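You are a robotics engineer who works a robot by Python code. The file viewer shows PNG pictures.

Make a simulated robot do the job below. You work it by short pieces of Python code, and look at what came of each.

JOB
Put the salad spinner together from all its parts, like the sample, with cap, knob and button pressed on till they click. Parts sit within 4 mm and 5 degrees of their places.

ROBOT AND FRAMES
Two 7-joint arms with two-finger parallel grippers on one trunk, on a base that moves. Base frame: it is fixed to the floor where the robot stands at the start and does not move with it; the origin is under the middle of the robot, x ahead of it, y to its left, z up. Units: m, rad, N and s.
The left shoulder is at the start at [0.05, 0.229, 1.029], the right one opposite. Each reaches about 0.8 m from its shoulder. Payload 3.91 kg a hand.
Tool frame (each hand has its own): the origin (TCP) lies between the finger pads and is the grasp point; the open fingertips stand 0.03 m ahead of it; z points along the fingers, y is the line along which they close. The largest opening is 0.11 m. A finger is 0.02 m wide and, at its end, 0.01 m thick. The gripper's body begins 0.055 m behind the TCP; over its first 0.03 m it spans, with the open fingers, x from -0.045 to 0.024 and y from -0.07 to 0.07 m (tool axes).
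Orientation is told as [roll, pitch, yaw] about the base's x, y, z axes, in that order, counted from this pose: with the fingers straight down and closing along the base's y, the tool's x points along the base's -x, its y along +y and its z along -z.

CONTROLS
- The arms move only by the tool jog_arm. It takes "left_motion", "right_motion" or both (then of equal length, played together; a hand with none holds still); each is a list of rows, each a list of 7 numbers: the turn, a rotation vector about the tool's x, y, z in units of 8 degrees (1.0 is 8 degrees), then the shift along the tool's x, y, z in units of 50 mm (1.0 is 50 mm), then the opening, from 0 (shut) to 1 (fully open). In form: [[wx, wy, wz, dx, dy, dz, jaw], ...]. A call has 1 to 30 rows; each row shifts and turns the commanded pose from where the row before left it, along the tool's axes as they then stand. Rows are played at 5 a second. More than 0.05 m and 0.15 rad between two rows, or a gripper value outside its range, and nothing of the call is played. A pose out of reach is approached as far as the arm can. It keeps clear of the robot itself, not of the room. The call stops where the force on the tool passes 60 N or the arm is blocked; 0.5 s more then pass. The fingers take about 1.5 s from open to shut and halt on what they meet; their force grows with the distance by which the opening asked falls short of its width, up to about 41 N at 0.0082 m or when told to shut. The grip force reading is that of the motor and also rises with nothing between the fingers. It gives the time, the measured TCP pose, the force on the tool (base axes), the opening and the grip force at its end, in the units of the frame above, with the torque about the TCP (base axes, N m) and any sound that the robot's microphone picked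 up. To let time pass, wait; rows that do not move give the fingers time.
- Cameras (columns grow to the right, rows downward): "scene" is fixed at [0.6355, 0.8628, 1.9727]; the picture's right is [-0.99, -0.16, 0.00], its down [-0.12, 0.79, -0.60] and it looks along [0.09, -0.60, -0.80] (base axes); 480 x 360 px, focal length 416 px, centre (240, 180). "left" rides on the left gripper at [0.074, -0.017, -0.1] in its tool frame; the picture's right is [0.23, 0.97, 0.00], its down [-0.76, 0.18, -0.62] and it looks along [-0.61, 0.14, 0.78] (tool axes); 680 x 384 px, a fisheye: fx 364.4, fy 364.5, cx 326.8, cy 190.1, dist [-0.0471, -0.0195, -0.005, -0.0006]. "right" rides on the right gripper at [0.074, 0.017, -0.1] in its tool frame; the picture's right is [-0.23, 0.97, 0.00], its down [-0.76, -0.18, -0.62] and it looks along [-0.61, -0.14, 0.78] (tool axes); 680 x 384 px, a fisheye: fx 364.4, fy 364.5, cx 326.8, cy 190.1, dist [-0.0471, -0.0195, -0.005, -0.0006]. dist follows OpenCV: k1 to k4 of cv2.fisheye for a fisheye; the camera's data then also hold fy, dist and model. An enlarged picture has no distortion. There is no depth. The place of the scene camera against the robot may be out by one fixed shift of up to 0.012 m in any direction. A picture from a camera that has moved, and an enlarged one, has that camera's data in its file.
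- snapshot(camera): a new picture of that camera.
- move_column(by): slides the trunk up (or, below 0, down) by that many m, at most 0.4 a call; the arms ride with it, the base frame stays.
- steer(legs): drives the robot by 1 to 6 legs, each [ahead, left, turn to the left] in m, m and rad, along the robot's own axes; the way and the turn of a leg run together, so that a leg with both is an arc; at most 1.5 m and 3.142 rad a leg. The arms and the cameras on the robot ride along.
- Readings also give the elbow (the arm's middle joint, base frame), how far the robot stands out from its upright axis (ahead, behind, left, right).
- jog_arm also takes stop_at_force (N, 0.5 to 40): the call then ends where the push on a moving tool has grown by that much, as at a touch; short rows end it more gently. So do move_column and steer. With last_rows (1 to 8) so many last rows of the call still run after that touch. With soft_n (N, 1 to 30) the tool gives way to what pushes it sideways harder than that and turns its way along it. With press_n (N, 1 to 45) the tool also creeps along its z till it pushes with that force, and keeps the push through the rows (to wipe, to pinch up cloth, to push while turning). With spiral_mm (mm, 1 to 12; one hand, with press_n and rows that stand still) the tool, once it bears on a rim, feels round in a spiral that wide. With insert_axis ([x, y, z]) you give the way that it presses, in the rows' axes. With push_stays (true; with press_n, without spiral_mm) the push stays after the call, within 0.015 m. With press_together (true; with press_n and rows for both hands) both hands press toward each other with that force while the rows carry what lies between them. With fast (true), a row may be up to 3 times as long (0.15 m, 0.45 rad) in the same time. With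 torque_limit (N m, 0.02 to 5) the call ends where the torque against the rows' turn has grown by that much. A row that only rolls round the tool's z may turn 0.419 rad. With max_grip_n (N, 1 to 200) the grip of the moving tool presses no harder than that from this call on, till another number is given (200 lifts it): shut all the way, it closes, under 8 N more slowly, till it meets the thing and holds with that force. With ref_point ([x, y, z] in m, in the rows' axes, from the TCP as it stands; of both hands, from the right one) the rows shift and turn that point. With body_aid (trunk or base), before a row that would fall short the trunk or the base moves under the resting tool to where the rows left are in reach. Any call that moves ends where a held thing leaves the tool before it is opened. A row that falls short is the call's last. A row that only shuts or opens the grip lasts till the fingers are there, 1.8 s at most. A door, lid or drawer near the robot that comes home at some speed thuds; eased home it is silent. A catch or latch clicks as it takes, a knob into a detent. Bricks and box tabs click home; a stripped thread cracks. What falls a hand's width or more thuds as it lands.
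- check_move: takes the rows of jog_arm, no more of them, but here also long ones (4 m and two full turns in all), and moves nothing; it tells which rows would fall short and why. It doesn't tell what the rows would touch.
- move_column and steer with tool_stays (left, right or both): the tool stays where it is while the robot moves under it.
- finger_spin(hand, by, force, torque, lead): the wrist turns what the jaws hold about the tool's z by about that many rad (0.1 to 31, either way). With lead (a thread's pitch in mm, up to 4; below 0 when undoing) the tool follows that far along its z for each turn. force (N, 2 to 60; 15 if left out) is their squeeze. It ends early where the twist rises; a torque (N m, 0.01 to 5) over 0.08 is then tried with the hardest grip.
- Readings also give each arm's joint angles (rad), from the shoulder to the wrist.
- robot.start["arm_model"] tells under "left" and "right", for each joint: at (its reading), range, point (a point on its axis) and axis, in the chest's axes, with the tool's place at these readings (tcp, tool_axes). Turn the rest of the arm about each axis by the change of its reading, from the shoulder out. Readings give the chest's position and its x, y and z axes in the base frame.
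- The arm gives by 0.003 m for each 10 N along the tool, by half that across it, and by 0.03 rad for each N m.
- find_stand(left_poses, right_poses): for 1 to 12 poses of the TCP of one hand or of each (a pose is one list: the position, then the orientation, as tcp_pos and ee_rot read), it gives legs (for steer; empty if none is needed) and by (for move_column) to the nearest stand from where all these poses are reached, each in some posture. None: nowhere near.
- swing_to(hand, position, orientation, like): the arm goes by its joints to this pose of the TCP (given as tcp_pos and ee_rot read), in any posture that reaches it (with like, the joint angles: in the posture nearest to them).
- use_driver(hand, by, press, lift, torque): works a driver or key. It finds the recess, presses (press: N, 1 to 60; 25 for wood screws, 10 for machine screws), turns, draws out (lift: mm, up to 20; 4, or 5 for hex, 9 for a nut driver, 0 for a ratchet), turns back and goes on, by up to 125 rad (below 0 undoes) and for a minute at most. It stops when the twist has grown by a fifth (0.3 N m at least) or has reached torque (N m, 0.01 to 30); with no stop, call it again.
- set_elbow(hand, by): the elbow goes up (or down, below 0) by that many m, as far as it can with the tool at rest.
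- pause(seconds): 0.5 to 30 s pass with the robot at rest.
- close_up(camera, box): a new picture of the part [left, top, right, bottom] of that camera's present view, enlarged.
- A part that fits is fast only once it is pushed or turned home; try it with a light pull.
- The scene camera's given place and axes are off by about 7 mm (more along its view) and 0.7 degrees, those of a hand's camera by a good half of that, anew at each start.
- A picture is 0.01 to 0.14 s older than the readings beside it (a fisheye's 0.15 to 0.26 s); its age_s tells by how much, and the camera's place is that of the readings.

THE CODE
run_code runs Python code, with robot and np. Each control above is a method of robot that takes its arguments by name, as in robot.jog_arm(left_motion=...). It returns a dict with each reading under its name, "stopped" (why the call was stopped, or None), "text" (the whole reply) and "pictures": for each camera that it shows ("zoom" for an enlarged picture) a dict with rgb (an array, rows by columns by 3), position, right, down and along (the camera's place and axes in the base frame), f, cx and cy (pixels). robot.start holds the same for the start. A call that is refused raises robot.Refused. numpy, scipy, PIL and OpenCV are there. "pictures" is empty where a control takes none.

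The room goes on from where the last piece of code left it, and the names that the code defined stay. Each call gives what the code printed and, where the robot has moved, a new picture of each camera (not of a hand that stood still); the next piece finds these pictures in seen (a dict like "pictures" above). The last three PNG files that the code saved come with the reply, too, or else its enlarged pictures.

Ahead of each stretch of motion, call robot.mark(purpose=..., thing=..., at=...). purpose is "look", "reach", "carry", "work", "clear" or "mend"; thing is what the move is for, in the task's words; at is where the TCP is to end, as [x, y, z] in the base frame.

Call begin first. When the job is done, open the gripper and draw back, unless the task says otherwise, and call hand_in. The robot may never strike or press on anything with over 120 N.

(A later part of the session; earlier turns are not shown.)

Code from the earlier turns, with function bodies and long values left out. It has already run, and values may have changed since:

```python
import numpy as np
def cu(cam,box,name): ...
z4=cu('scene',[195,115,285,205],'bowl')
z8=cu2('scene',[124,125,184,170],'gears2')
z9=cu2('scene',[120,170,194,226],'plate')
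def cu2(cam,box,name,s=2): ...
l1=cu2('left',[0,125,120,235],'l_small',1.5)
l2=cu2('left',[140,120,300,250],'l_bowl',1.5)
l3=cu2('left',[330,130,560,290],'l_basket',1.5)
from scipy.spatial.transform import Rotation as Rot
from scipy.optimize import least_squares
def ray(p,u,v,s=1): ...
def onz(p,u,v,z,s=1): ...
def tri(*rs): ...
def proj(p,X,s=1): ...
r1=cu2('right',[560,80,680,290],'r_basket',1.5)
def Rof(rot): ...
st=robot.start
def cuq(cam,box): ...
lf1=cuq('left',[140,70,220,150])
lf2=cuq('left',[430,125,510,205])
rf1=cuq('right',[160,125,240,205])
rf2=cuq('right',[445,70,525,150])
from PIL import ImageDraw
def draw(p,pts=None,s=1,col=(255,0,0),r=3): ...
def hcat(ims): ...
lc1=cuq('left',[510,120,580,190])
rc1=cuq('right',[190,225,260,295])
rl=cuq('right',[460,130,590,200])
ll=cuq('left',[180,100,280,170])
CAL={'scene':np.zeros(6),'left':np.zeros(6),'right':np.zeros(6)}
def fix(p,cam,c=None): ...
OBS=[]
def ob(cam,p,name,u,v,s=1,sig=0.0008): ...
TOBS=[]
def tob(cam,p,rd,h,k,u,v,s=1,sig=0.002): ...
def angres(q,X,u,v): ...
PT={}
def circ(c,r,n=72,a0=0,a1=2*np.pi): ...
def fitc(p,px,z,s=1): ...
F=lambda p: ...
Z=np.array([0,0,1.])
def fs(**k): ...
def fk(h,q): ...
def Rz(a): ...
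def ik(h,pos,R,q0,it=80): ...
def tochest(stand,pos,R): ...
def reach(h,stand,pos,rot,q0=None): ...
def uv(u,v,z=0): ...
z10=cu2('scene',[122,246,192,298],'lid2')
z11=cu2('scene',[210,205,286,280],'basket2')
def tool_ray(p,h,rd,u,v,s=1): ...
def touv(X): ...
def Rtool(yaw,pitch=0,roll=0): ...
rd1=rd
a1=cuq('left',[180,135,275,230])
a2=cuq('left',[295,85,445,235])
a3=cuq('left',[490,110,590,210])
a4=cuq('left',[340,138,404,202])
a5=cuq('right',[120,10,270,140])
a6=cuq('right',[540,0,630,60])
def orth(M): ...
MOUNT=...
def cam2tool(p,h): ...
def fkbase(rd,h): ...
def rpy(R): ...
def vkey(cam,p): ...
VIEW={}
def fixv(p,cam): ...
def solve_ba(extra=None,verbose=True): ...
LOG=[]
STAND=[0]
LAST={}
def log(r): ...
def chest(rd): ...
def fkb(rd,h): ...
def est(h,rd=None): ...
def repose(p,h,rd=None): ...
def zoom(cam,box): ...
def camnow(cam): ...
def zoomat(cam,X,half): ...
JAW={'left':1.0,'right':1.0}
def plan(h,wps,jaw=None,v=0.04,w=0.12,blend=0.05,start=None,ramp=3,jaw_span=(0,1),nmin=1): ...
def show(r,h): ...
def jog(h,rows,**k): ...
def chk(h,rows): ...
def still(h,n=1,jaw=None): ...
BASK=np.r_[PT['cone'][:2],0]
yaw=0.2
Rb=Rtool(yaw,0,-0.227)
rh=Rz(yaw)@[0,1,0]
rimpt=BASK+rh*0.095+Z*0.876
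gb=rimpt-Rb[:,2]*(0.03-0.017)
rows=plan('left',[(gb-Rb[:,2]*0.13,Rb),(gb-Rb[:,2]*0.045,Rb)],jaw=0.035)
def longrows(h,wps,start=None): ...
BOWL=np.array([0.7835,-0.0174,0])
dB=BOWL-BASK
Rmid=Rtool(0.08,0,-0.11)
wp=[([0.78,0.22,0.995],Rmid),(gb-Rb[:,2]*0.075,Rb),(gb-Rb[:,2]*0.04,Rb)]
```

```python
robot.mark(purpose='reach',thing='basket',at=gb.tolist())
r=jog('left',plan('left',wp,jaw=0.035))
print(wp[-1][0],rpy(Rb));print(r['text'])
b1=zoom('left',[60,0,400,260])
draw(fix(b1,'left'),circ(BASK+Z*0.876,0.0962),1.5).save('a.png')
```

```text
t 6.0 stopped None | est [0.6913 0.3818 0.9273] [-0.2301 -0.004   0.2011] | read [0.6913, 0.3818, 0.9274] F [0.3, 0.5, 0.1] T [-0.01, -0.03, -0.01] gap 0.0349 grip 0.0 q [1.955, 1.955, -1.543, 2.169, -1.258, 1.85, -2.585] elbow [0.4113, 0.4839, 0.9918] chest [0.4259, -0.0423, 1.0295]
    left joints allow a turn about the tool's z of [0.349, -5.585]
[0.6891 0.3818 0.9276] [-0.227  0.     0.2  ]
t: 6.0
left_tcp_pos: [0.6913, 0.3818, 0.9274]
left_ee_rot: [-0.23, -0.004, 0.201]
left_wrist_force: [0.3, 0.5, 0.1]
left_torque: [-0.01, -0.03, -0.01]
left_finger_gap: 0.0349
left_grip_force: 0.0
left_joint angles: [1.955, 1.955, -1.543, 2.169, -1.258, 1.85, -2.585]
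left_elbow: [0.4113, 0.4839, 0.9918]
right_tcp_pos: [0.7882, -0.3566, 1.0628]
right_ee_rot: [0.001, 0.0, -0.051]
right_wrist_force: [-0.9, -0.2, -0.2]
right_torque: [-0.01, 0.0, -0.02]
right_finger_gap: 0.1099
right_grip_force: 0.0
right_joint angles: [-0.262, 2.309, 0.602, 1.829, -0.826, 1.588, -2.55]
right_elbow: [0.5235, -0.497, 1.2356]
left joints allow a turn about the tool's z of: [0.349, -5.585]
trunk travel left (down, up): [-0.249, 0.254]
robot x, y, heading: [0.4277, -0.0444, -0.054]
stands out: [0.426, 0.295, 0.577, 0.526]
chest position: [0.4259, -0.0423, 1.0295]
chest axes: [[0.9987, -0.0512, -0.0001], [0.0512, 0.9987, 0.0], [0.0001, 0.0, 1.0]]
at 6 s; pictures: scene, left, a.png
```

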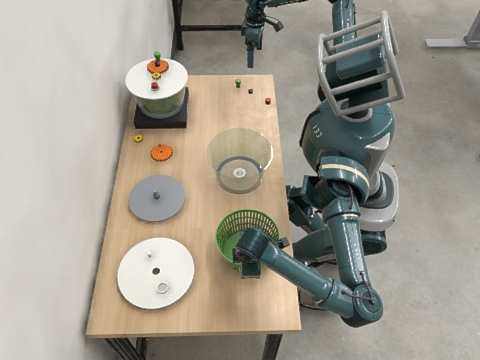

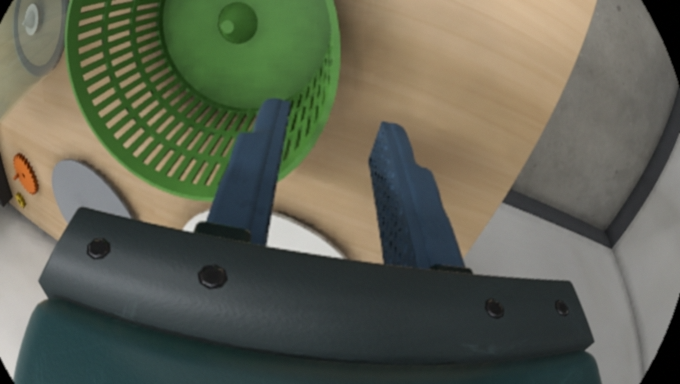

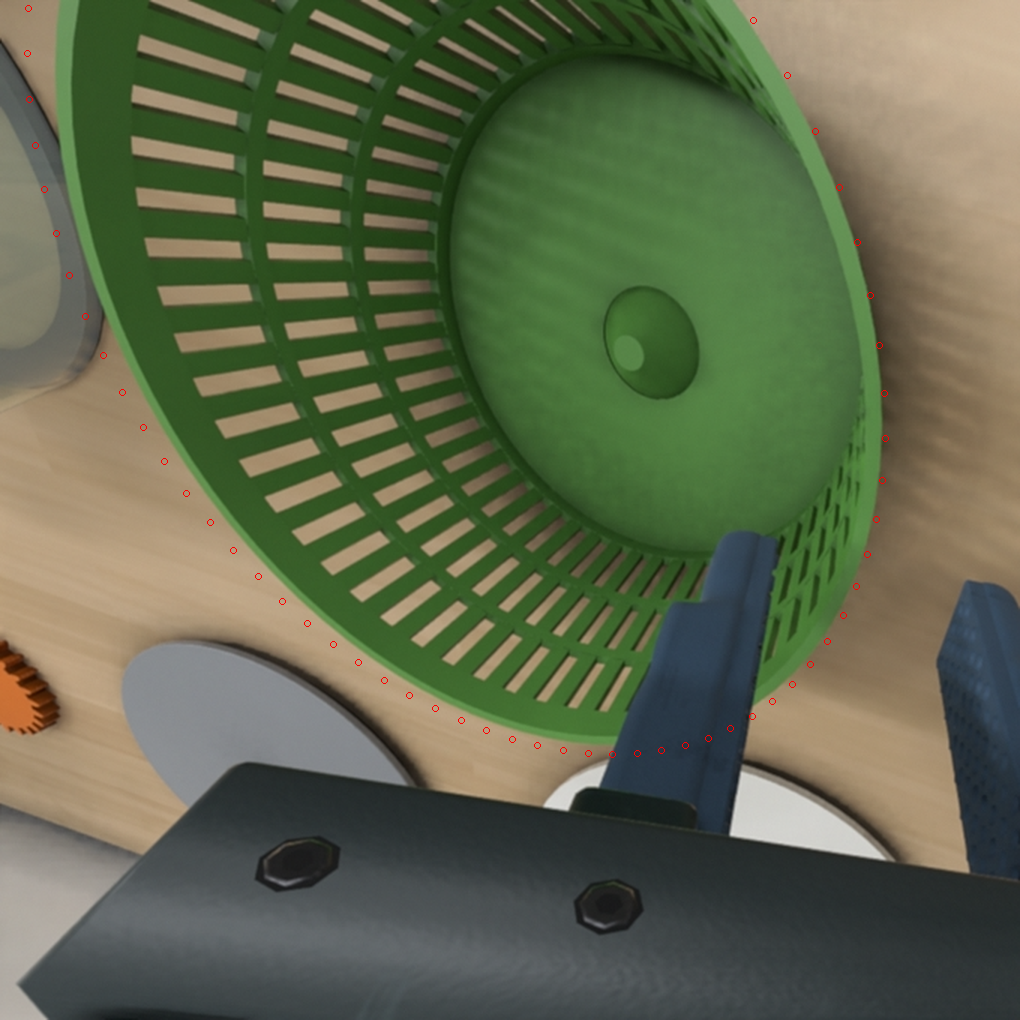

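```python
from scipy import ndimage as ndi
def edges(p,q,pts,win=12,sig=1.2,thr=3,chan=None,sign=0):
    """edge points near the projected closed curve pts (camera q), in picture p; sign>0: brighter outside"""
    img=p['rgb'].astype(float)
    img=img if chan is None else (img@np.array(chan,float))[...,None]
    img=ndi.gaussian_filter(img,(sig,sig,0));px=proj(q,pts);T=np.roll(px,-1,0)-np.roll(px,1,0);N=np.stack([T[:,1],-T[:,0]],1);N/=np.linalg.norm(N,axis=1)[:,None]
    dep=(pts-q['position'])@q['along'];c=pts.mean(0);out=[]
    po=proj(q,pts+(pts-c)*0.01)
    ts=np.arange(-win,win+0.01,0.25)
    for x,n,o_,de in zip(px,N,po,dep):
        if de<0.01: continue
        if n@(o_-x)<0: n=-n
        L=x+ts[:,None]*n
        if L.min()<2 or L[:,0].max()>img.shape[1]-3 or L[:,1].max()>img.shape[0]-3: continue
        pr=np.stack([ndi.map_coordinates(img[...,k],[L[:,1]-0.5,L[:,0]-0.5],order=1) for k in range(img.shape[2])],1)
        g=ndi.gaussian_filter1d(pr,2,axis=0,order=1)*4;g=np.linalg.norm(g,axis=1) if sign==0 else sign*g.sum(1)/np.sqrt(g.shape[1])
        i=g.argmax()
        if g[i]>thr and 2<i<len(ts)-3: out.append(L[i])
    return np.array(out)
def mark_px(im,px,s=1,col=(255,0,0),r=2):
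    d=ImageDraw.Draw(im)
    for u,v in np.array(px)*s: d.ellipse([u-r,v-r,u+r,v+r],outline=col)
    return im
def fitcr(q,px,z,r=None,fs=0.0003):
    P=np.array([onz(q,u,v,z) for u,v in px]);A=np.c_[2*P[:,:2],np.ones(len(P))];x=np.linalg.lstsq(A,(P[:,:2]**2).sum(1),rcond=None)[0];x[2]=np.sqrt(x[2]+x[0]**2+x[1]**2)
    fn=lambda x:np.hypot(P[:,0]-x[0],P[:,1]-x[1])-(x[2] if r is None else r)
    for f_ in(0.003,0.001,fs): x=least_squares(fn,x,loss='cauchy',f_scale=f_,x_scale=0.01).x
    ok=np.abs(fn(x))<2*fs
    return x,px[ok]
q=fix(b1,'left')
c,_=fitc(q,[(57,90),(160,430),(400,685),(570,742),(882,420),(735,0),(830,640)],0.876,1.5);print(c)
e1=edges(b1,q,circ([c[0],c[1],0.876],c[2],120),6,chan=[-1,1,0],sign=-1);c,e1=fitcr(q,e1,0.876);print(c,len(e1))
e2=edges(z11,F(z11),circ(BASK+Z*0.876,0.0962,90),4,chan=[-1,1,0],sign=-1);c,e2=fitcr(F(z11),e2,0.876);print(c,len(e2))
e3=edges(l3,fix(l3,'left'),circ(BASK+Z*0.876,0.0962,120),4);c,e3=fitcr(fix(l3,'left'),e3,0.876);print(c,len(e3))
hcat([mark_px(draw(b1),e1),mark_px(draw(l3),e3),mark_px(draw(z11),e2)]).save('a.png')
b2=zoom('left',[255,65,415,215]);draw(b2,None,1.5).save('b.png')
b3=zoom('scene',[228,250,276,286]);b4=zoom('scene',[228,28,276,64]);hcat([draw(b3,None,2),draw(b4,None,2)]).save('c.png')
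```

```text
[0.7097 0.2795 0.0935]
[0.7087 0.2793 0.0927] 80
[0.7101 0.2772 0.0961] 90
[0.7101 0.277  0.0963] 50
at 6 s; pictures: a.png, b.png, c.png
```

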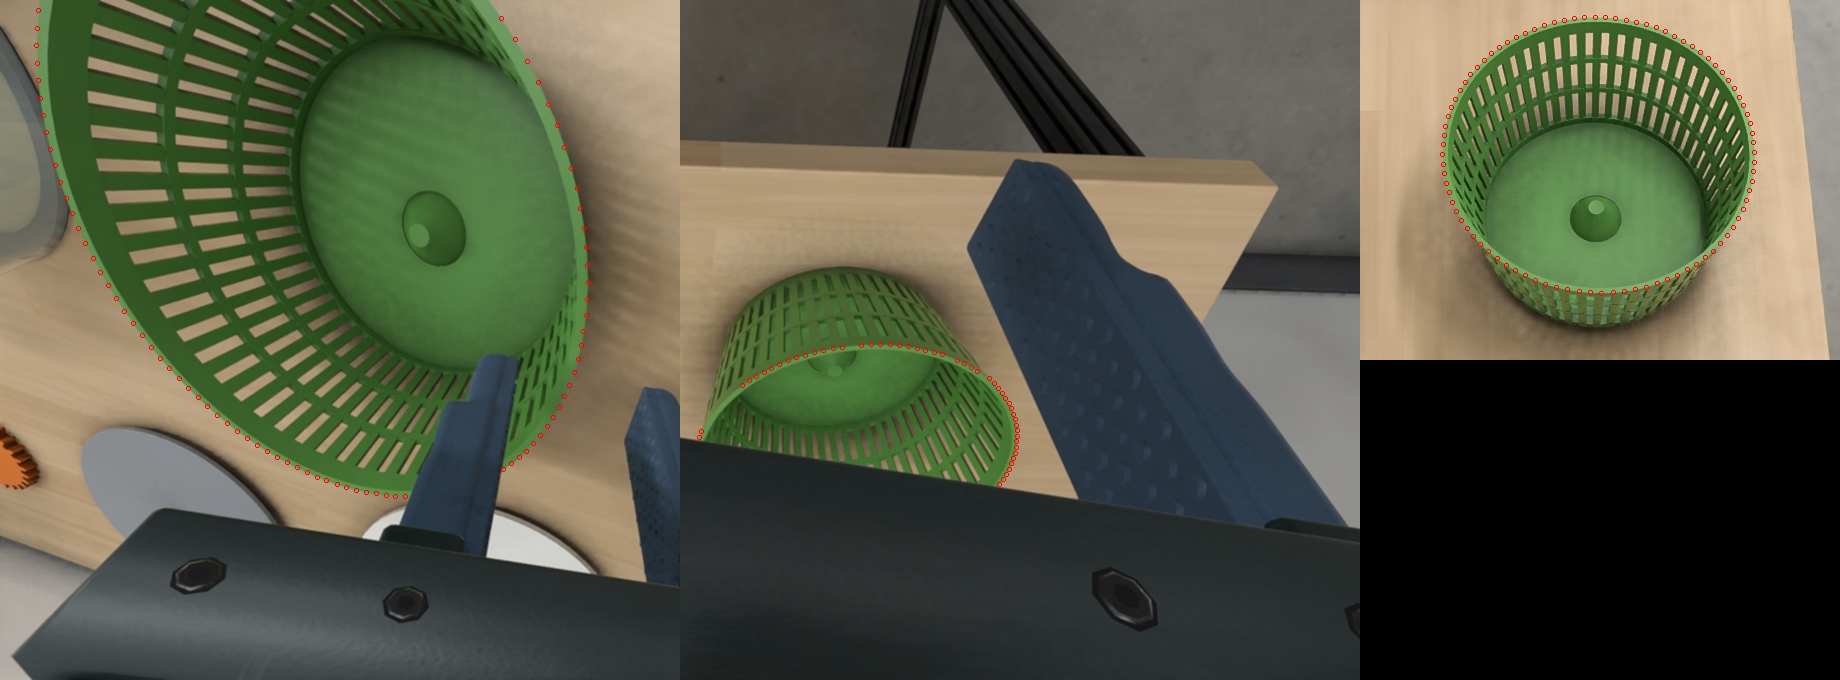

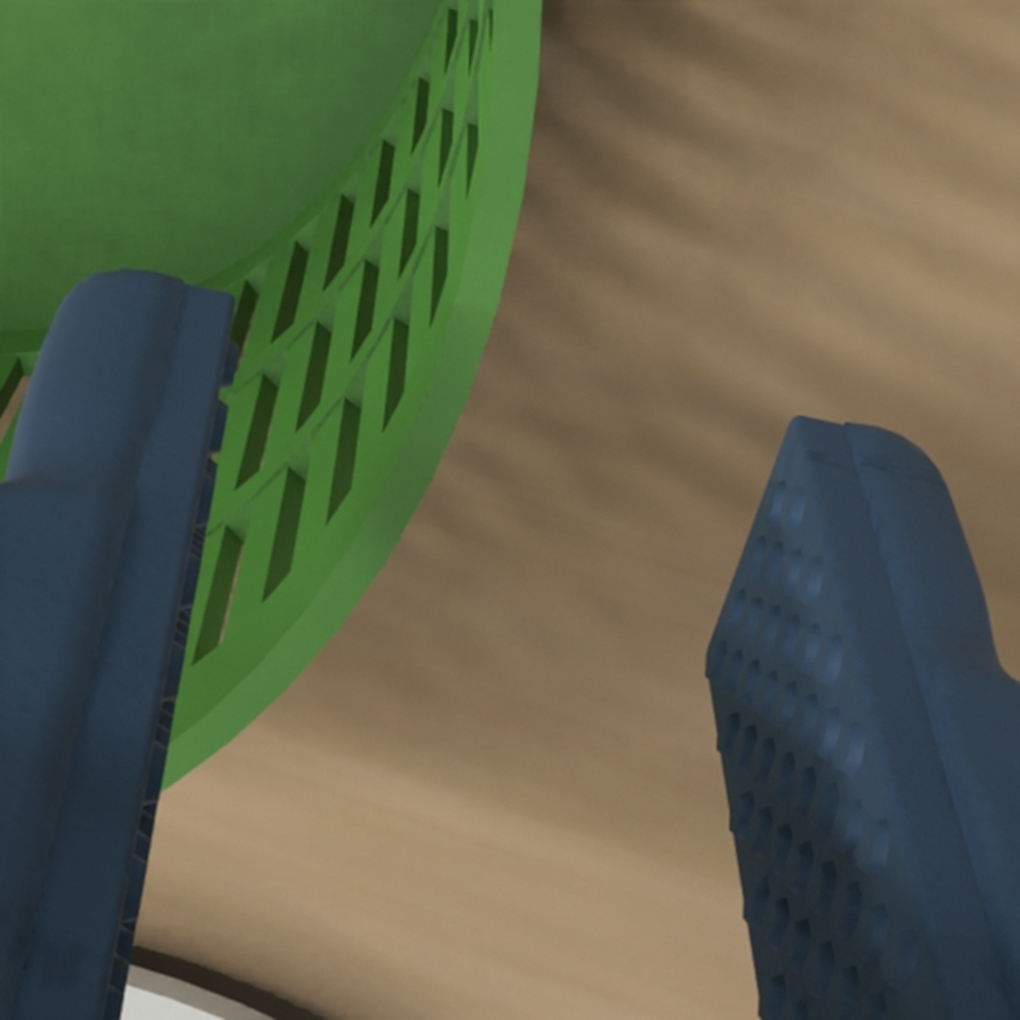

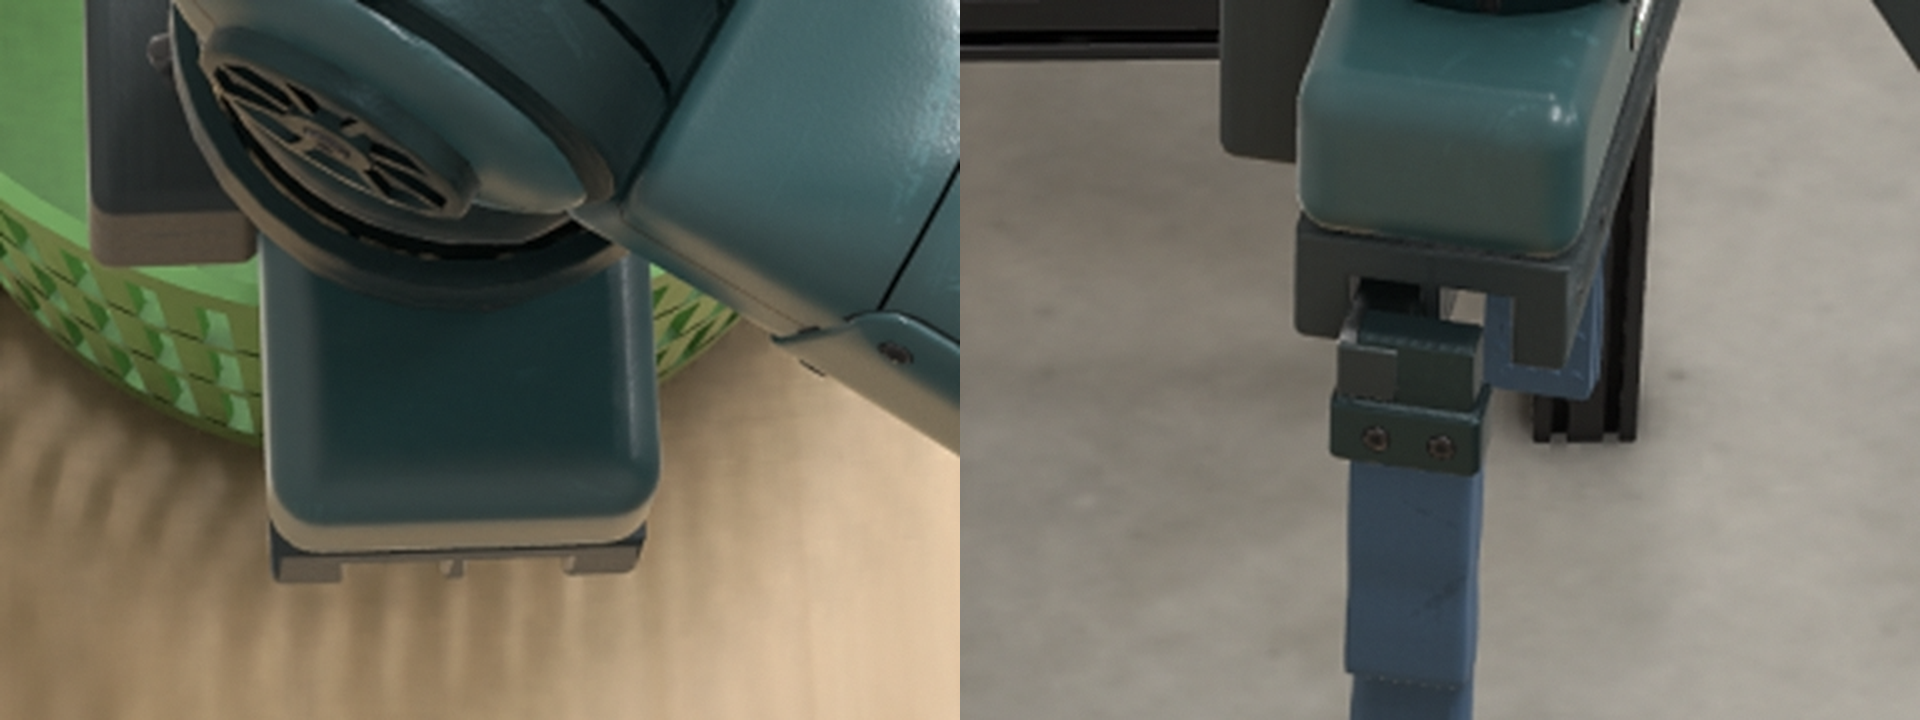

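```python
b1n=zoom('left',[60,0,400,260]);print(b1['age_s'],b1n['age_s'])
q=fix(b1n,'left')
for rr,cc in((0.0927,[0.7087,0.2793,0.876]),(0.0962,[0.7101,0.277,0.876])):
    e=edges(b1n,q,circ(cc,rr,120),8,chan=[-1,1,0],sign=-1)
    if len(e)>5: c,e=fitcr(q,e,0.876);print(c,len(e))
sn=robot.snapshot(camera='left');print(sn.keys(),sn['text'])
print(np.abs(b1n['rgb'].astype(int)-b1['rgb']).mean())
```

```text
0.231 0.231
[0.7087 0.2793 0.0927] 80
[0.7084 0.2785 0.0933] 60
dict_keys(['stopped', 'text', 'taken', 'pictures']) taken
0.8237536043829297
at 6 s; pictures: 061_zoom.png
```

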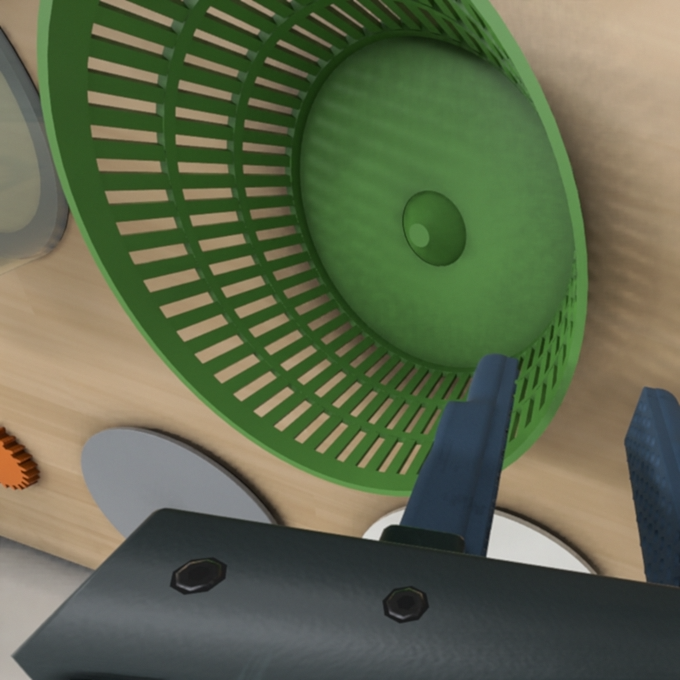

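```python
b5=zoom('left',[0,0,80,70]);b6=zoom('left',[0,145,70,215]);b7=zoom('scene',[228,42,276,78])
hcat([draw(fix(b5,'left'),[PT['pin'],PT['disc']]),draw(fix(b6,'left'),[PT['gear'],PT['crank'],PT['pinion']])]).save('a.png');draw(b7,None,2).save('b.png')
```

```text
at 6 s; pictures: a.png, b.png
```

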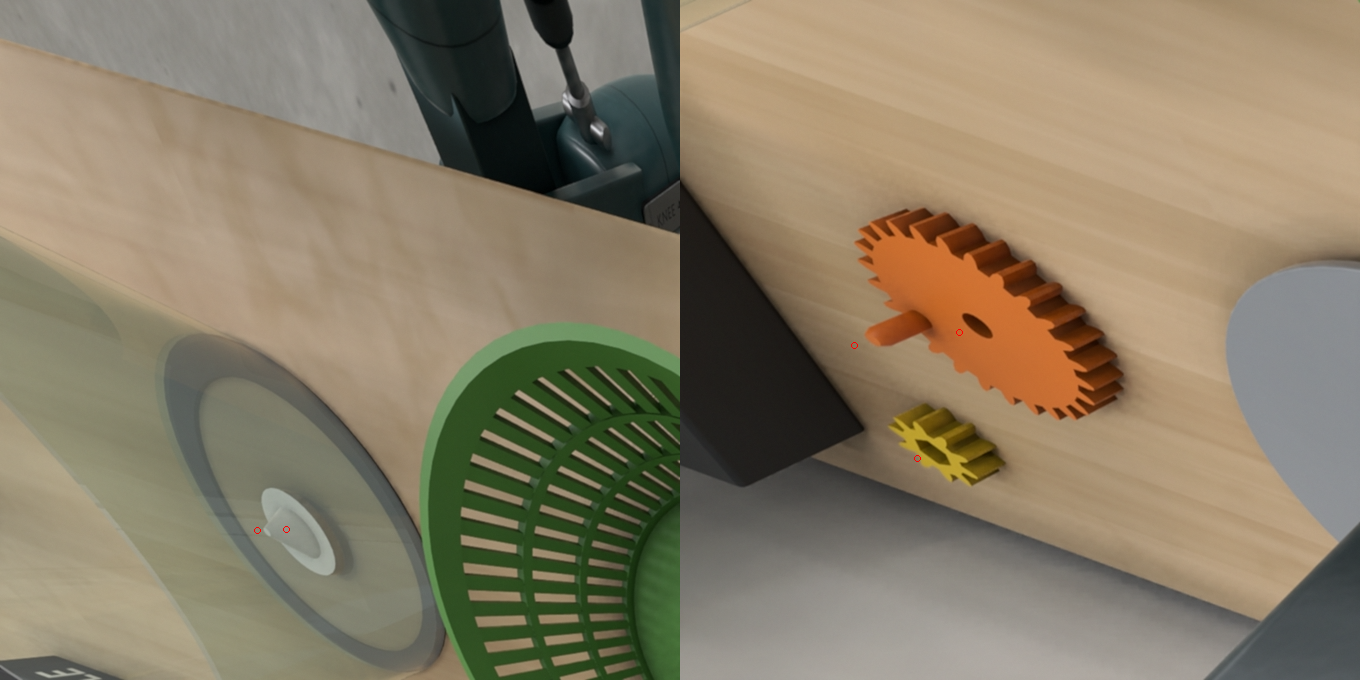

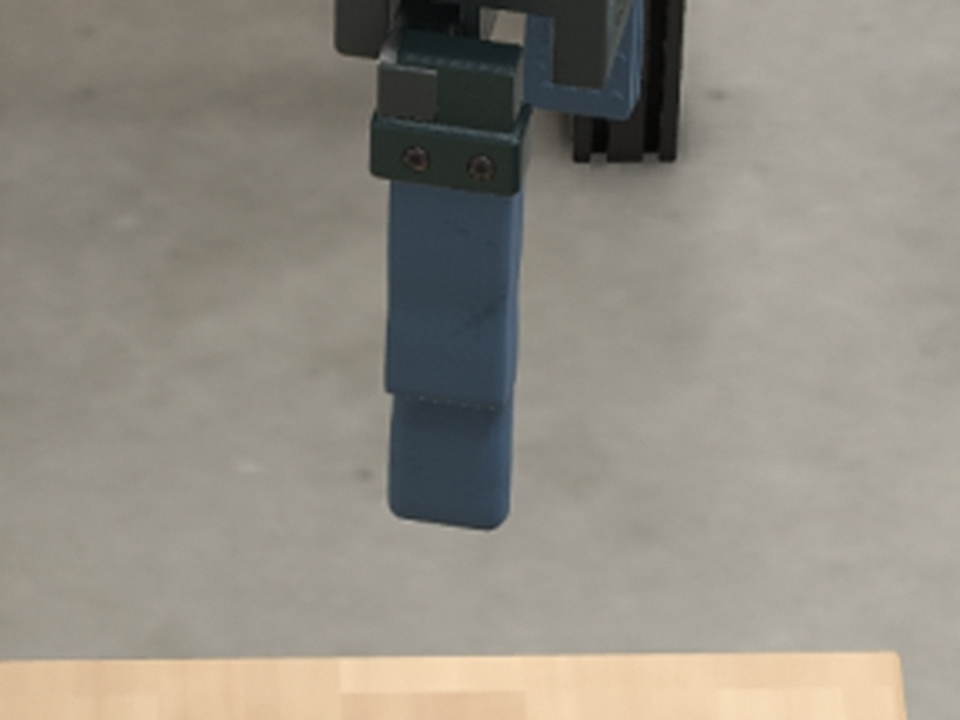

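```python
ob('left',b5,'pin',266,531,sig=0.0012);ob('left',b5,'disc',298.5,532,sig=0.0012);ob('left',b6,'gear',297,325.5);ob('left',b6,'pinion',254,451.5);ob('left',b6,'crank',194,338.5,sig=0.0012)
ob('left',b1,'cone',628,353,1.5)
tob('left',b2,LAST,'left',(1,-1,0),235,294,1.5);tob('left',b2,LAST,'left',(1,1,0),794,414,1.5);tob('left',b2,LAST,'left',(-1,1,0),704,656,1.5)
tob('scene',b7,LAST,'right',(0,1,1),445,524,2,0.001);tob('scene',b7,LAST,'right',(1,-1,0),631,120,2,0.001)
COBS=[];RAD={};FS={'scene':0.,'left':0.,'right':0.}
def cob(cam,p,name,px,n=12,sig=0.0008):
    idx=np.linspace(0,len(px)-1,min(n,len(px))).astype(int)
    COBS.append((cam,p,name,np.array(px)[idx],sig))
PT['baskrim']=BASK+Z*0.875;RAD['baskrim']=0.096
cob('left',b1,'baskrim',e1);cob('scene',z11,'baskrim',e2);cob('left',l3,'baskrim',e3)
def fix(p,cam,c=None):
    c=CAL[cam] if c is None else c
    M=orth(np.stack([p['right'],p['down'],p['along']],1).astype(float));M2=M@Rot.from_rotvec(c[:3]).as_matrix()
    q=dict(p);q['position']=np.array(p['position'])+M@c[3:];q['right'],q['down'],q['along']=M2.T;q['f']=p['f']*(1+FS[cam])
    if 'fy' in p:q['fy']=p['fy']*(1+FS[cam])
    return q
EXTRA=[lambda P:list((P['cone']-P['baskrim'])[:2]/0.0003)+list((P['pin']-P['disc'])[:2]/0.0003)+list((P['axle']-P['washer'])[:2]/0.0003)]
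def solve_ba(fprior=0.01,verbose=True,only=None):
    names=sorted({o[2] for o in OBS}|{o[2] for o in COBS});views=sorted({vkey(o[0],o[1]) for o in OBS+COBS if o[0]!='scene'});rn=sorted({o[2] for o in COBS});cams=['scene','left','right']
    x0=[CAL['scene'],CAL['left'],CAL['right'],np.zeros(4),[FS[c] for c in cams]]
    for n in names:
        if n in PT: x0.append(PT[n])
        else:
            o=[o for o in OBS if o[2]==n][0]; x0.append(onz(fix(o[1],o[0]),o[3],o[4],0.85))
    x0=np.concatenate(x0+[np.zeros(6*len(views)),[RAD[n] for n in rn]]);nv=25+3*len(names);nr=nv+6*len(views)
    MM=lambda p:orth(np.stack([p['right'],p['down'],p['along']],1))
    def pack(L):
        return (np.array([cams.index(l[0]) for l in L]),np.array([views.index(vkey(l[0],l[1])) if l[0]!='scene' and vkey(l[0],l[1]) in views else -1 for l in L]),np.array([MM(l[1]) for l in L]),np.array([l[1]['position'] for l in L]),
                np.array([[(l[2]-l[1]['cx'])/l[1]['f'],(l[3]-l[1]['cy'])/l[1]['f']] for l in L]),np.array([l[4] for l in L]))
    O=pack([(c,p,u,v,s) for c,p,n,u,v,s in OBS]);On=np.array([names.index(o[2]) for o in OBS])
    CL=[(c,p,u,v,s,n) for c,p,n,px,s in COBS for u,v in px];Cc=pack(CL);Cn=np.array([names.index(o[5]) for o in CL]);Cr=np.array([rn.index(o[5]) for o in CL])
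    T=list(pack([(c,p,u,v,s if c=='scene' else 0.002) for c,p,R,t,k,gap,u,v,s in TOBS]));T[1]=T[1]*0-1
    TT=[(cam2tool(p,c) if c!='scene' else (t,R))+(k,gap) for c,p,R,t,k,gap,u,v,s in TOBS]
    def rays(x,K):
        ci,vi,M,o,xy,sig=K;c=x[:18].reshape(3,6)[ci]+np.vstack([x[nv:nr].reshape(-1,6),np.zeros(6)])[vi]
        d=np.c_[xy/(1+x[22:25][ci])[:,None],np.ones(len(xy))];d/=np.linalg.norm(d,axis=1)[:,None]
        return o+np.einsum('nij,nj->ni',M,c[:,3:]),np.einsum('nij,nj->ni',M,Rot.from_rotvec(c[:,:3]).apply(d)),sig
    def e(X,o,d,sig): w=X-o;return ((w/np.linalg.norm(w,axis=1)[:,None]-d)/sig[:,None]).ravel()
    def res(x):
        PP=x[25:nv].reshape(-1,3);P=dict(zip(names,PP));g=x[18:22]
        r=[x[:25]/np.r_[[.012]*3,.009,.009,.014,[.007]*3,.003,.003,.006,[.007]*3,.003,.003,.006,.0005,.0007,.0007,.003,[fprior]*3],e(PP[On],*rays(x,O))]
        r.append(e(np.array([t+R@np.array([k[0]*(0.01+g[0]),k[1]*(gap/2+g[1]+k[2]*(0.007+g[3])),0.03+g[2]]) for t,R,k,gap in TT]),*rays(x,T)))
        o,d,sig=rays(x,Cc);c=PP[Cn];L=(c[:,2]-o[:,2])/d[:,2];X=o+d*L[:,None]-c;rr=np.linalg.norm(X,axis=1);nh=X/rr[:,None];m=np.cross(np.cross(Z,nh),d);m/=np.linalg.norm(m,axis=1)[:,None]
        r.append((rr-x[nr:][Cr])*np.abs((m*nh).sum(1))/L/sig)
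        r.append((x[nv:nr].reshape(-1,6)/np.r_[[0.0012]*3,[0.0006]*3]).ravel());q=[]
        for a in 'ABC': q+=list((P[a]-P[a+'b'])[:2]/0.0005)
        q+=[(P['A'][2]-P[b][2])/.0003 for b in 'BC']+[(P['Ab'][2]-P[b+'b'][2])/.0003 for b in 'BC']+[(P['B']-P['A'])@(P['C']-P['A'])/0.0005]
        for f_ in EXTRA: q+=f_(P)
        return np.concatenate(r+[q])
    s=least_squares(res,x0,x_scale=0.01,loss='soft_l1',f_scale=2,max_nfev=25);x=s.x
    sd=np.sqrt(np.diag(np.linalg.pinv(s.jac.T@s.jac)))
    for i,c in enumerate(cams): CAL[c]=x[6*i:6*i+6].copy();FS[c]=x[22+i]
    PT.update(zip(names,x[25:nv].reshape(-1,3)));VIEW.update(zip(views,x[nv:nr].reshape(-1,6)));RAD.update(zip(rn,x[nr:]))
    print('cost',s.cost,'g',x[18:22],'f',x[22:25],sd[22:25])
    for i,c in enumerate(cams): print(c,CAL[c],sd[6*i:6*i+6])
    if verbose:
        for i,k in enumerate(names):
            if only is None or k in only: print(k,PT[k],sd[25+3*i:28+3*i],round(RAD[k],4) if k in RAD else '')
        for k in views[-4:] if only else views: print(k[0],np.array(k[1:]),VIEW[k])
    print('big',[(o[0],o[2],round(float(np.linalg.norm(s.fun[25+3*i:28+3*i])),1)) for i,o in enumerate(OBS) if np.linalg.norm(s.fun[25+3*i:28+3*i])>1.5])
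    return s
s=solve_ba(1e-5,only=['A','baskrim','disc']);s=solve_ba(0.015)
```

```text
cost 19.818193053365153 g [-0.0003  0.0009 -0.0001  0.0024] f [-0.  0.  0.] [0. 0. 0.]
scene [-0.0054  0.0023 -0.0104 -0.0093  0.0178  0.0044] [0.0019 0.0024 0.0014 0.0033 0.0026 0.0022]
left [ 0.0029 -0.0039 -0.0004 -0.0024  0.0016  0.0051] [0.0017 0.0015 0.0014 0.0003 0.0005 0.0009]
right [ 0.0042 -0.003  -0.0067 -0.002   0.0031 -0.0001] [0.0027 0.0032 0.0015 0.0006 0.0006 0.0009]
A [0.5223 0.4913 0.7758] [0.0009 0.001  0.0015] 
baskrim [0.7098 0.2761 0.8736] [0.0007 0.0005 0.0011] 0.0959
disc [ 0.7825 -0.0191  0.7878] [0.0008 0.0008 0.0013] 
left [0.6168 0.3739 1.0287] [ 0.0001 -0.0003 -0.0008  0.0003  0.0005 -0.0013]
left [0.7603 0.0195 1.2156] [ 0.0001 -0.0001  0.0005 -0.     -0.      0.0001]
right [ 0.3044 -0.2792  1.1639] [ 0.0004  0.0001  0.0003  0.     -0.0001  0.    ]
right [ 0.7151 -0.3365  1.1638] [-0.0002 -0.0003 -0.0007 -0.0004  0.0001  0.    ]
big [('left', 'pin', 1.6)]
cost 17.787336444504763 g [-0.0003  0.001  -0.      0.0023] f [-0.003   0.0051  0.0059] [0.0072 0.0026 0.0063]
scene [-0.007   0.0015 -0.01   -0.0086  0.0158  0.0076] [0.0023 0.0025 0.0014 0.0034 0.0031 0.009 ]
left [ 0.0022 -0.0042 -0.0006 -0.0023  0.0015  0.004 ] [0.0018 0.0015 0.0014 0.0003 0.0005 0.0011]
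right [ 0.0039 -0.0025 -0.0065 -0.0021  0.0031 -0.0013] [0.0028 0.0033 0.0016 0.0006 0.0006 0.0014]
A [0.5229 0.4912 0.7755] [0.0009 0.001  0.0015] 
Ab [0.5229 0.4912 0.7451] [0.0009 0.001  0.0015] 
B [1.1128 0.6039 0.7755] [0.002  0.0012 0.0015] 
Bb [1.1128 0.604  0.7451] [0.002  0.0012 0.0016] 
C [ 0.7292 -0.5905  0.7754] [0.0012 0.0016 0.0015] 
Cb [ 0.7293 -0.5905  0.7451] [0.0012 0.0016 0.0015] 
L1 [0.6079 0.0487 0.7482] [0.002  0.0007 0.0036] 
L2 [0.6079 0.049  0.7693] [0.0019 0.0007 0.0035] 
axle [1.0015 0.3493 0.8099] [0.0013 0.0011 0.0018] 
baskrim [0.7101 0.2761 0.8735] [0.0007 0.0005 0.0011] 0.0959
button [ 0.7294 -0.4073  0.7948] [0.0018 0.003  0.0028] 
cap [ 0.8078 -0.4562  0.7904] [0.0011 0.0013 0.0022] 
cone [0.7103 0.276  0.7964] [0.0007 0.0005 0.0013] 
crank [ 1.0975 -0.0928  0.7994] [0.0017 0.0013 0.0019] 
disc [ 0.7829 -0.0187  0.7876] [0.0008 0.0009 0.0014] 
gear [ 1.0843 -0.0675  0.786 ] [0.0015 0.0011 0.0017] 
knob [ 0.8657 -0.4832  0.8117] [0.0013 0.0015 0.0023] 
lidhole [0.9695 0.3939 0.7891] [0.0013 0.0012 0.0018] 
pin [ 0.7831 -0.0187  0.8025] [0.0008 0.0009 0.0014] 
pinion [ 1.1899 -0.12    0.7855] [0.002  0.0013 0.0019] 
ring [0.9342 0.4428 0.7963] [0.0013 0.0012 0.0018] 
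shaft [1.0435 0.1301 0.8204] [0.0017 0.0014 0.0025] 
washer [1.0015 0.3493 0.7899] [0.0013 0.0011 0.0018] 
left [0.3309 0.0786 1.2154] [-0.0002  0.0006 -0.     -0.0002 -0.0001  0.0003]
left [0.6168 0.3739 1.0287] [ 0.     -0.0005 -0.0006  0.0001  0.0005 -0.0008]
left [0.7603 0.0195 1.2156] [ 0.0002 -0.0002  0.0003 -0.0001 -0.0001  0.    ]
right [ 0.3044 -0.2792  1.1639] [ 0.0003 -0.      0.0001 -0.     -0.0001  0.    ]
right [ 0.7151 -0.3365  1.1638] [-0.0001 -0.0002 -0.0005 -0.0003  0.     -0.    ]
big [('left', 'pin', 1.6)]
at 6 s; pictures: none, as the robot has not moved
```

```python
ZT=0.7755
q=fixv(b1,'left');c,_=fitc(q,[(450,250),(620,55),(700,552),(560,500),(490,120)],ZT+0.0035,1.5);print(c)
slope=np.arctan((0.0959-0.0033-c[2])/(0.8735-ZT-0.0035));print(slope)
slope=float(np.clip(slope,0.19,0.24))
BASK=np.array([0.7102,0.276,0]);Rb=Rtool(yaw,0,-slope)
rimpt=BASK+rh*0.094+Z*0.8732
gb=rimpt-Rb[:,2]*(0.03-0.017)
r=jog('left',plan('left',[(gb,Rb)],jaw=0.02,v=0.02,ramp=2)+still('left',1,0.0),max_grip_n=30)
print(gb)
```

```text
[0.7119 0.2754 0.0722]
0.21261695653064652
t 8.5 stopped None | est [0.6908 0.3689 0.8873] [-0.2135  0.0078  0.1961] | read [0.691, 0.3689, 0.8869] F [-0.1, 0.6, -0.2] T [-0.18, -0.01, 0.1] gap 0.0018 grip 24.3 q [1.892, 1.983, -1.635, 2.238, -1.335, 1.726, -2.587] elbow [0.4013, 0.479, 0.9939] chest [0.4259, -0.0423, 1.0295]
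    left joints allow a turn about the tool's z of [0.349, -5.585]
[0.691  0.3708 0.8859]
at 9 s; pictures: scene, left
```

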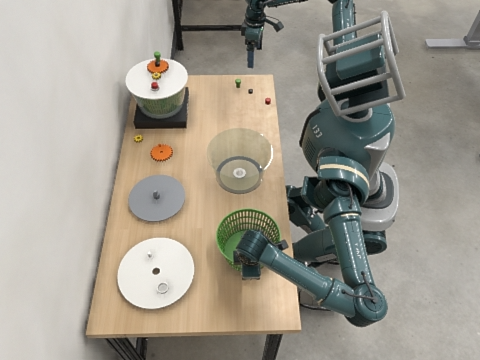

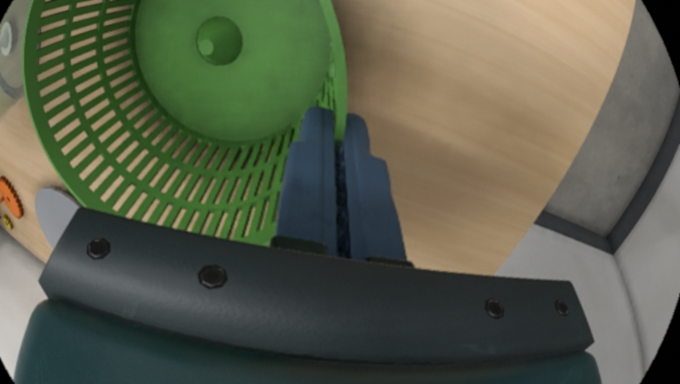

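```python
g0=zoom('left',[20,0,380,260]);t0,R0=est('left')
BOWL=np.array([0.783,-0.0187,0]);dB=BOWL-BASK
robot.mark(purpose='carry',thing='basket',at=(gb+dB+Z*0.02).tolist())
rows=plan('left',[(t0+Z*0.16+dB*0.08,R0),(t0+Z*0.155+dB,R0)],v=0.035,blend=0.06)
r=jog('left',rows,max_grip_n=200)
g1=zoom('left',[20,0,380,260])
g2=zoom('right',[520,0,660,90])
hcat([draw(g0),draw(g1)]).save('a.png');draw(g2).save('b.png')
```

```text
t 13.2 stopped None | est [0.7638 0.0717 1.0419] [-0.2139  0.004   0.198 ] | read [0.7638, 0.0717, 1.0419] F [-0.2, 0.3, -1.3] T [0.11, 0.03, 0.02] gap 0.0016 grip 41.3 q [-0.361, 2.45, 0.881, 2.084, -0.646, 1.222, -1.913] elbow [0.5948, 0.3633, 1.2587] chest [0.4259, -0.0423, 1.0292]
    left joints allow a turn about the tool's z of [1.396, -5.061]
at 13 s; pictures: scene, left, a.png, b.png
```

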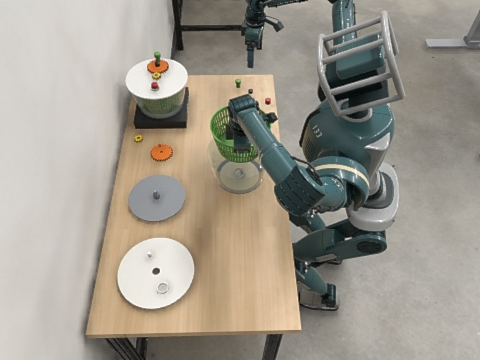

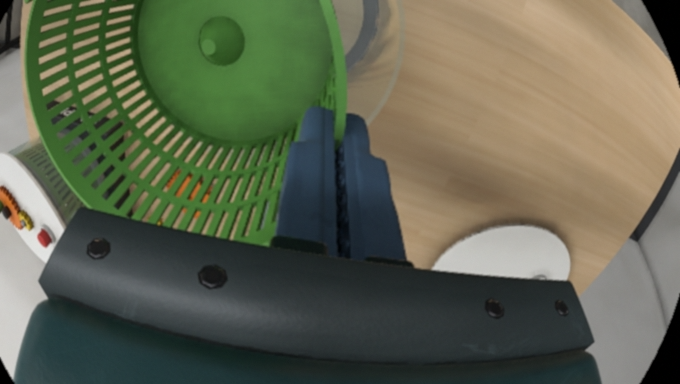

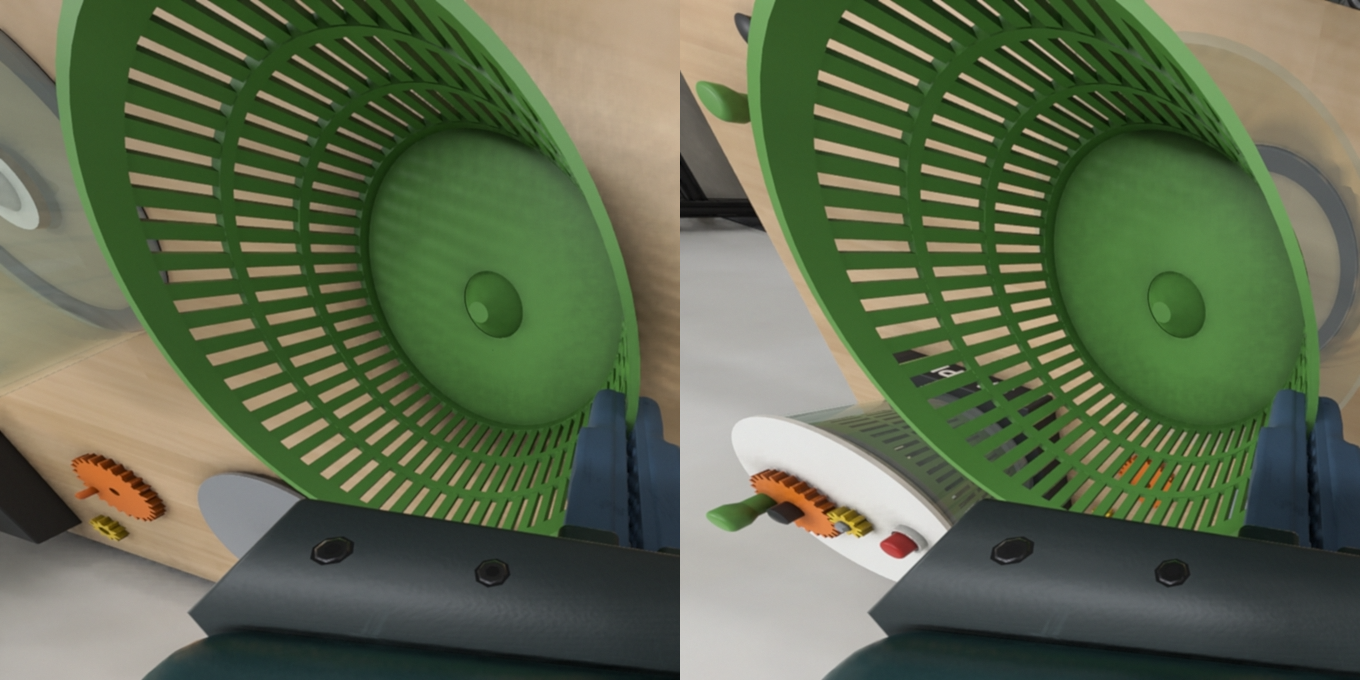

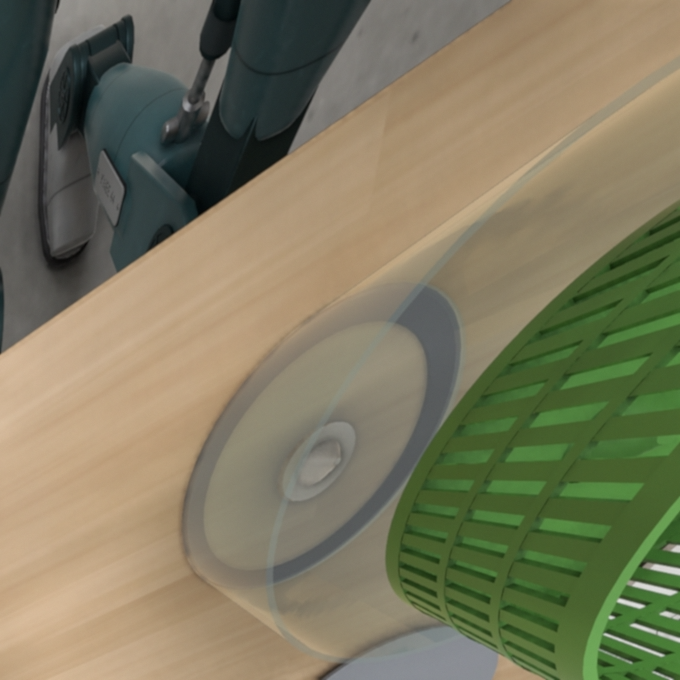

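```python
g3=zoom('left',[300,0,440,130])
q=fix(g3,'left');c0=BOWL+Z*0.902
eA=edges(z4,F(z4),circ(c0,0.111,90),5,thr=1.5);c,eA=fitcr(F(z4),eA,0.902);print(c,len(eA))
eB=edges(g3,q,circ(c0,0.1115,180),7,thr=0.7,sig=2);c,eB=fitcr(q,eB,0.902);print(c,len(eB))
q2=fix(g1,'left');eB2=edges(g1,q2,circ(c0,0.1115,180),4,thr=0.7);
qq=fix(g2,'right');eC=edges(g2,qq,circ(c0,0.1112,180),4,thr=0.7);c,eC=fitcr(qq,eC,0.902);print(c,len(eC))
hcat([mark_px(draw(g3),eB),mark_px(draw(g2),eC),mark_px(draw(z4),eA)]).save('a.png')
o,d=ray(fix(g0,'left'),478.5,312.5);X0=o+d*(PT['cone'][2]-o[2])/d[2];L=np.linalg.norm(X0-o);print('cone at grasp',X0,PT['cone'])
o,d=ray(fix(g1,'left'),481.5,312.3);X1=o+d*L;print('cone now',X1)
g4=zoom('scene',[200,100,290,168]);draw(F(g4),circ(X1+Z*0.077,0.0959),2).save('b.png')
```

```text
[ 0.7847 -0.0194  0.1091] 50
[ 0.784  -0.0204  0.1127] 27
[ 0.7831 -0.018   0.1103] 66
cone at grasp [0.7099 0.2727 0.7964] [0.7103 0.276  0.7964]
cone now [ 0.7829 -0.0233  0.9503]
at 13 s; pictures: a.png, b.png
```

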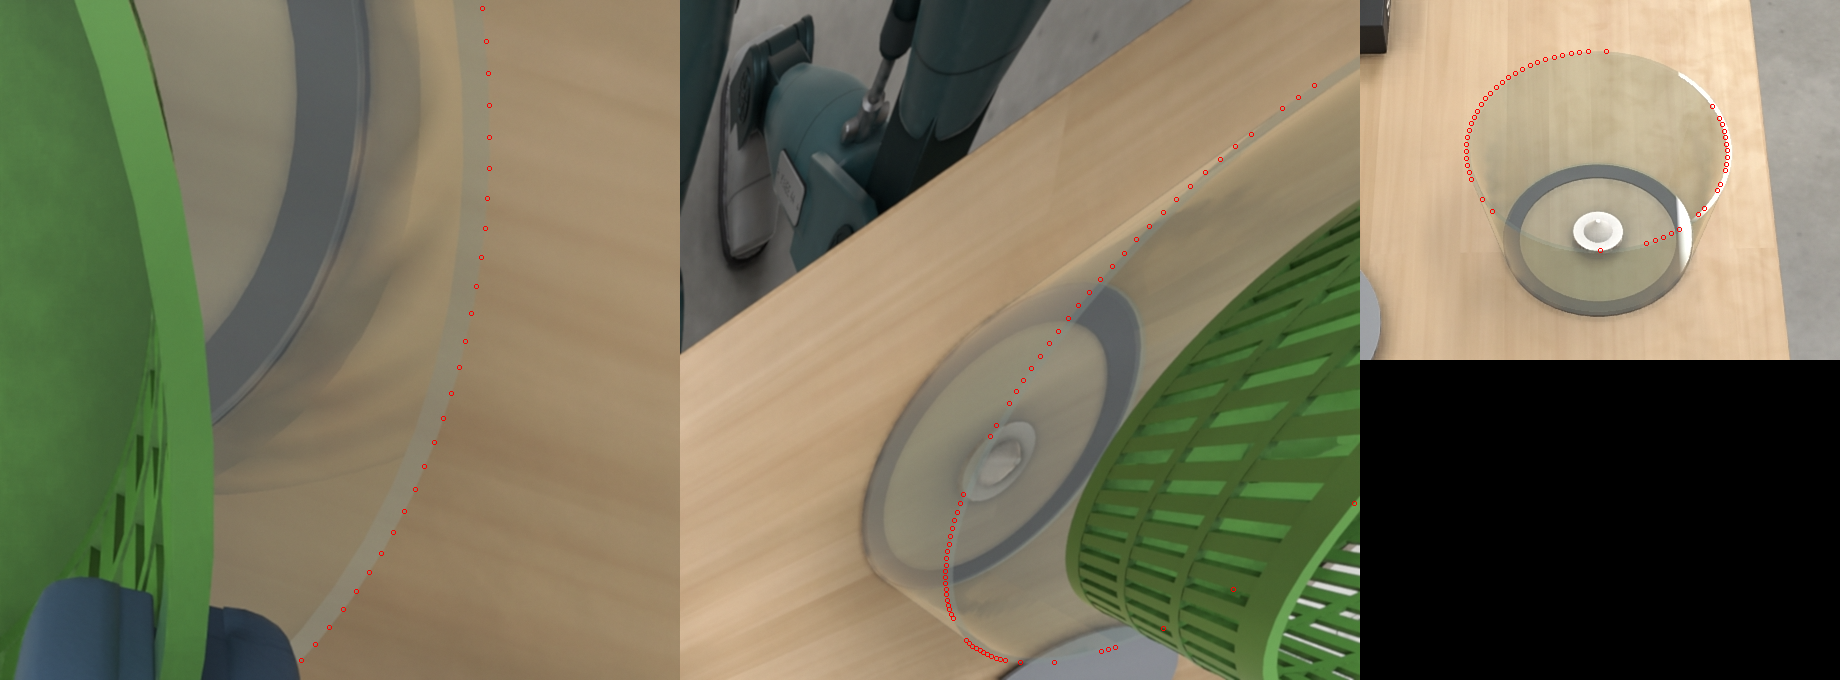

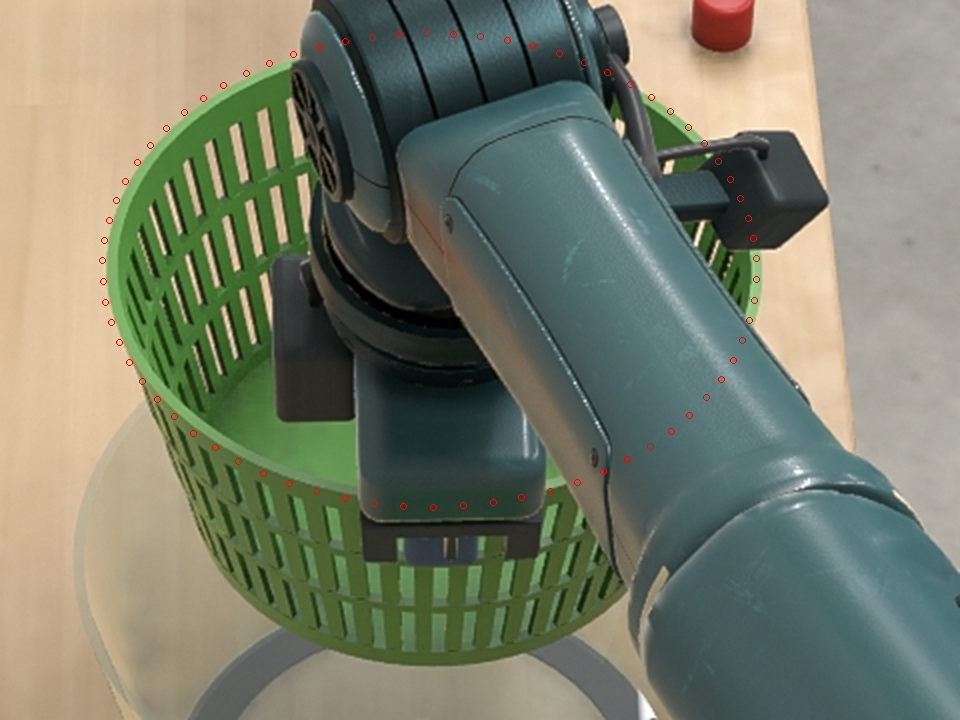

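```python
t,R=est('left')
tgt=t+np.array([0.0007,0.0005,-0.1417+0.006])
r=jog('left',plan('left',[(tgt+Z*0.018,Rb)],v=0.03))
r=jog('left',plan('left',[(tgt,Rb)],v=0.005,ramp=1),stop_at_force=3)
print(tgt)
g5=zoom('left',[20,0,380,260]);g6=zoom('left',[280,60,420,200])
hcat([draw(g5),draw(g6)]).save('a.png')
```

```text
t 14.8 stopped None | est [0.7642 0.0741 0.9223] [-0.214   0.0059  0.198 ] | read [0.7642, 0.074, 0.9224] F [0.8, 0.1, -2.2] T [0.12, 0.01, 0.01] gap 0.0016 grip 40.6 q [-0.634, 2.398, 0.838, 2.286, -1.018, 0.969, -1.724] elbow [0.6486, 0.3748, 1.2133] chest [0.426, -0.0423, 1.0293]
    left joints allow a turn about the tool's z of [1.396, -4.887]
t 16.4 stopped stopped in row 4 (left hand): the force on the tool changed by as much as was asked; the commanded pose now lies on the row's line, as far along as the tool got | est [0.7632 0.0742 0.9095] [-0.2107 -0.0061  0.1977] | read [0.7633, 0.0748, 0.9091] F [0.3, -0.2, -0.4] T [0.09, 0.0, 0.0] gap 0.0016 grip 40.9 q [-0.698, 2.382, 0.873, 2.306, -1.101, 0.972, -1.667] elbow [0.6589, 0.3768, 1.2023] chest [0.4259, -0.0423, 1.0288]
    left joints allow a turn about the tool's z of [1.396, -4.712]
    stopped in row 4 (left hand) the force on the tool changed by as much as was asked; the commanded pose now lies on the row's line, as far along as the tool got
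[0.7645 0.0722 0.9062]
at 16 s; pictures: scene, left, a.png
```

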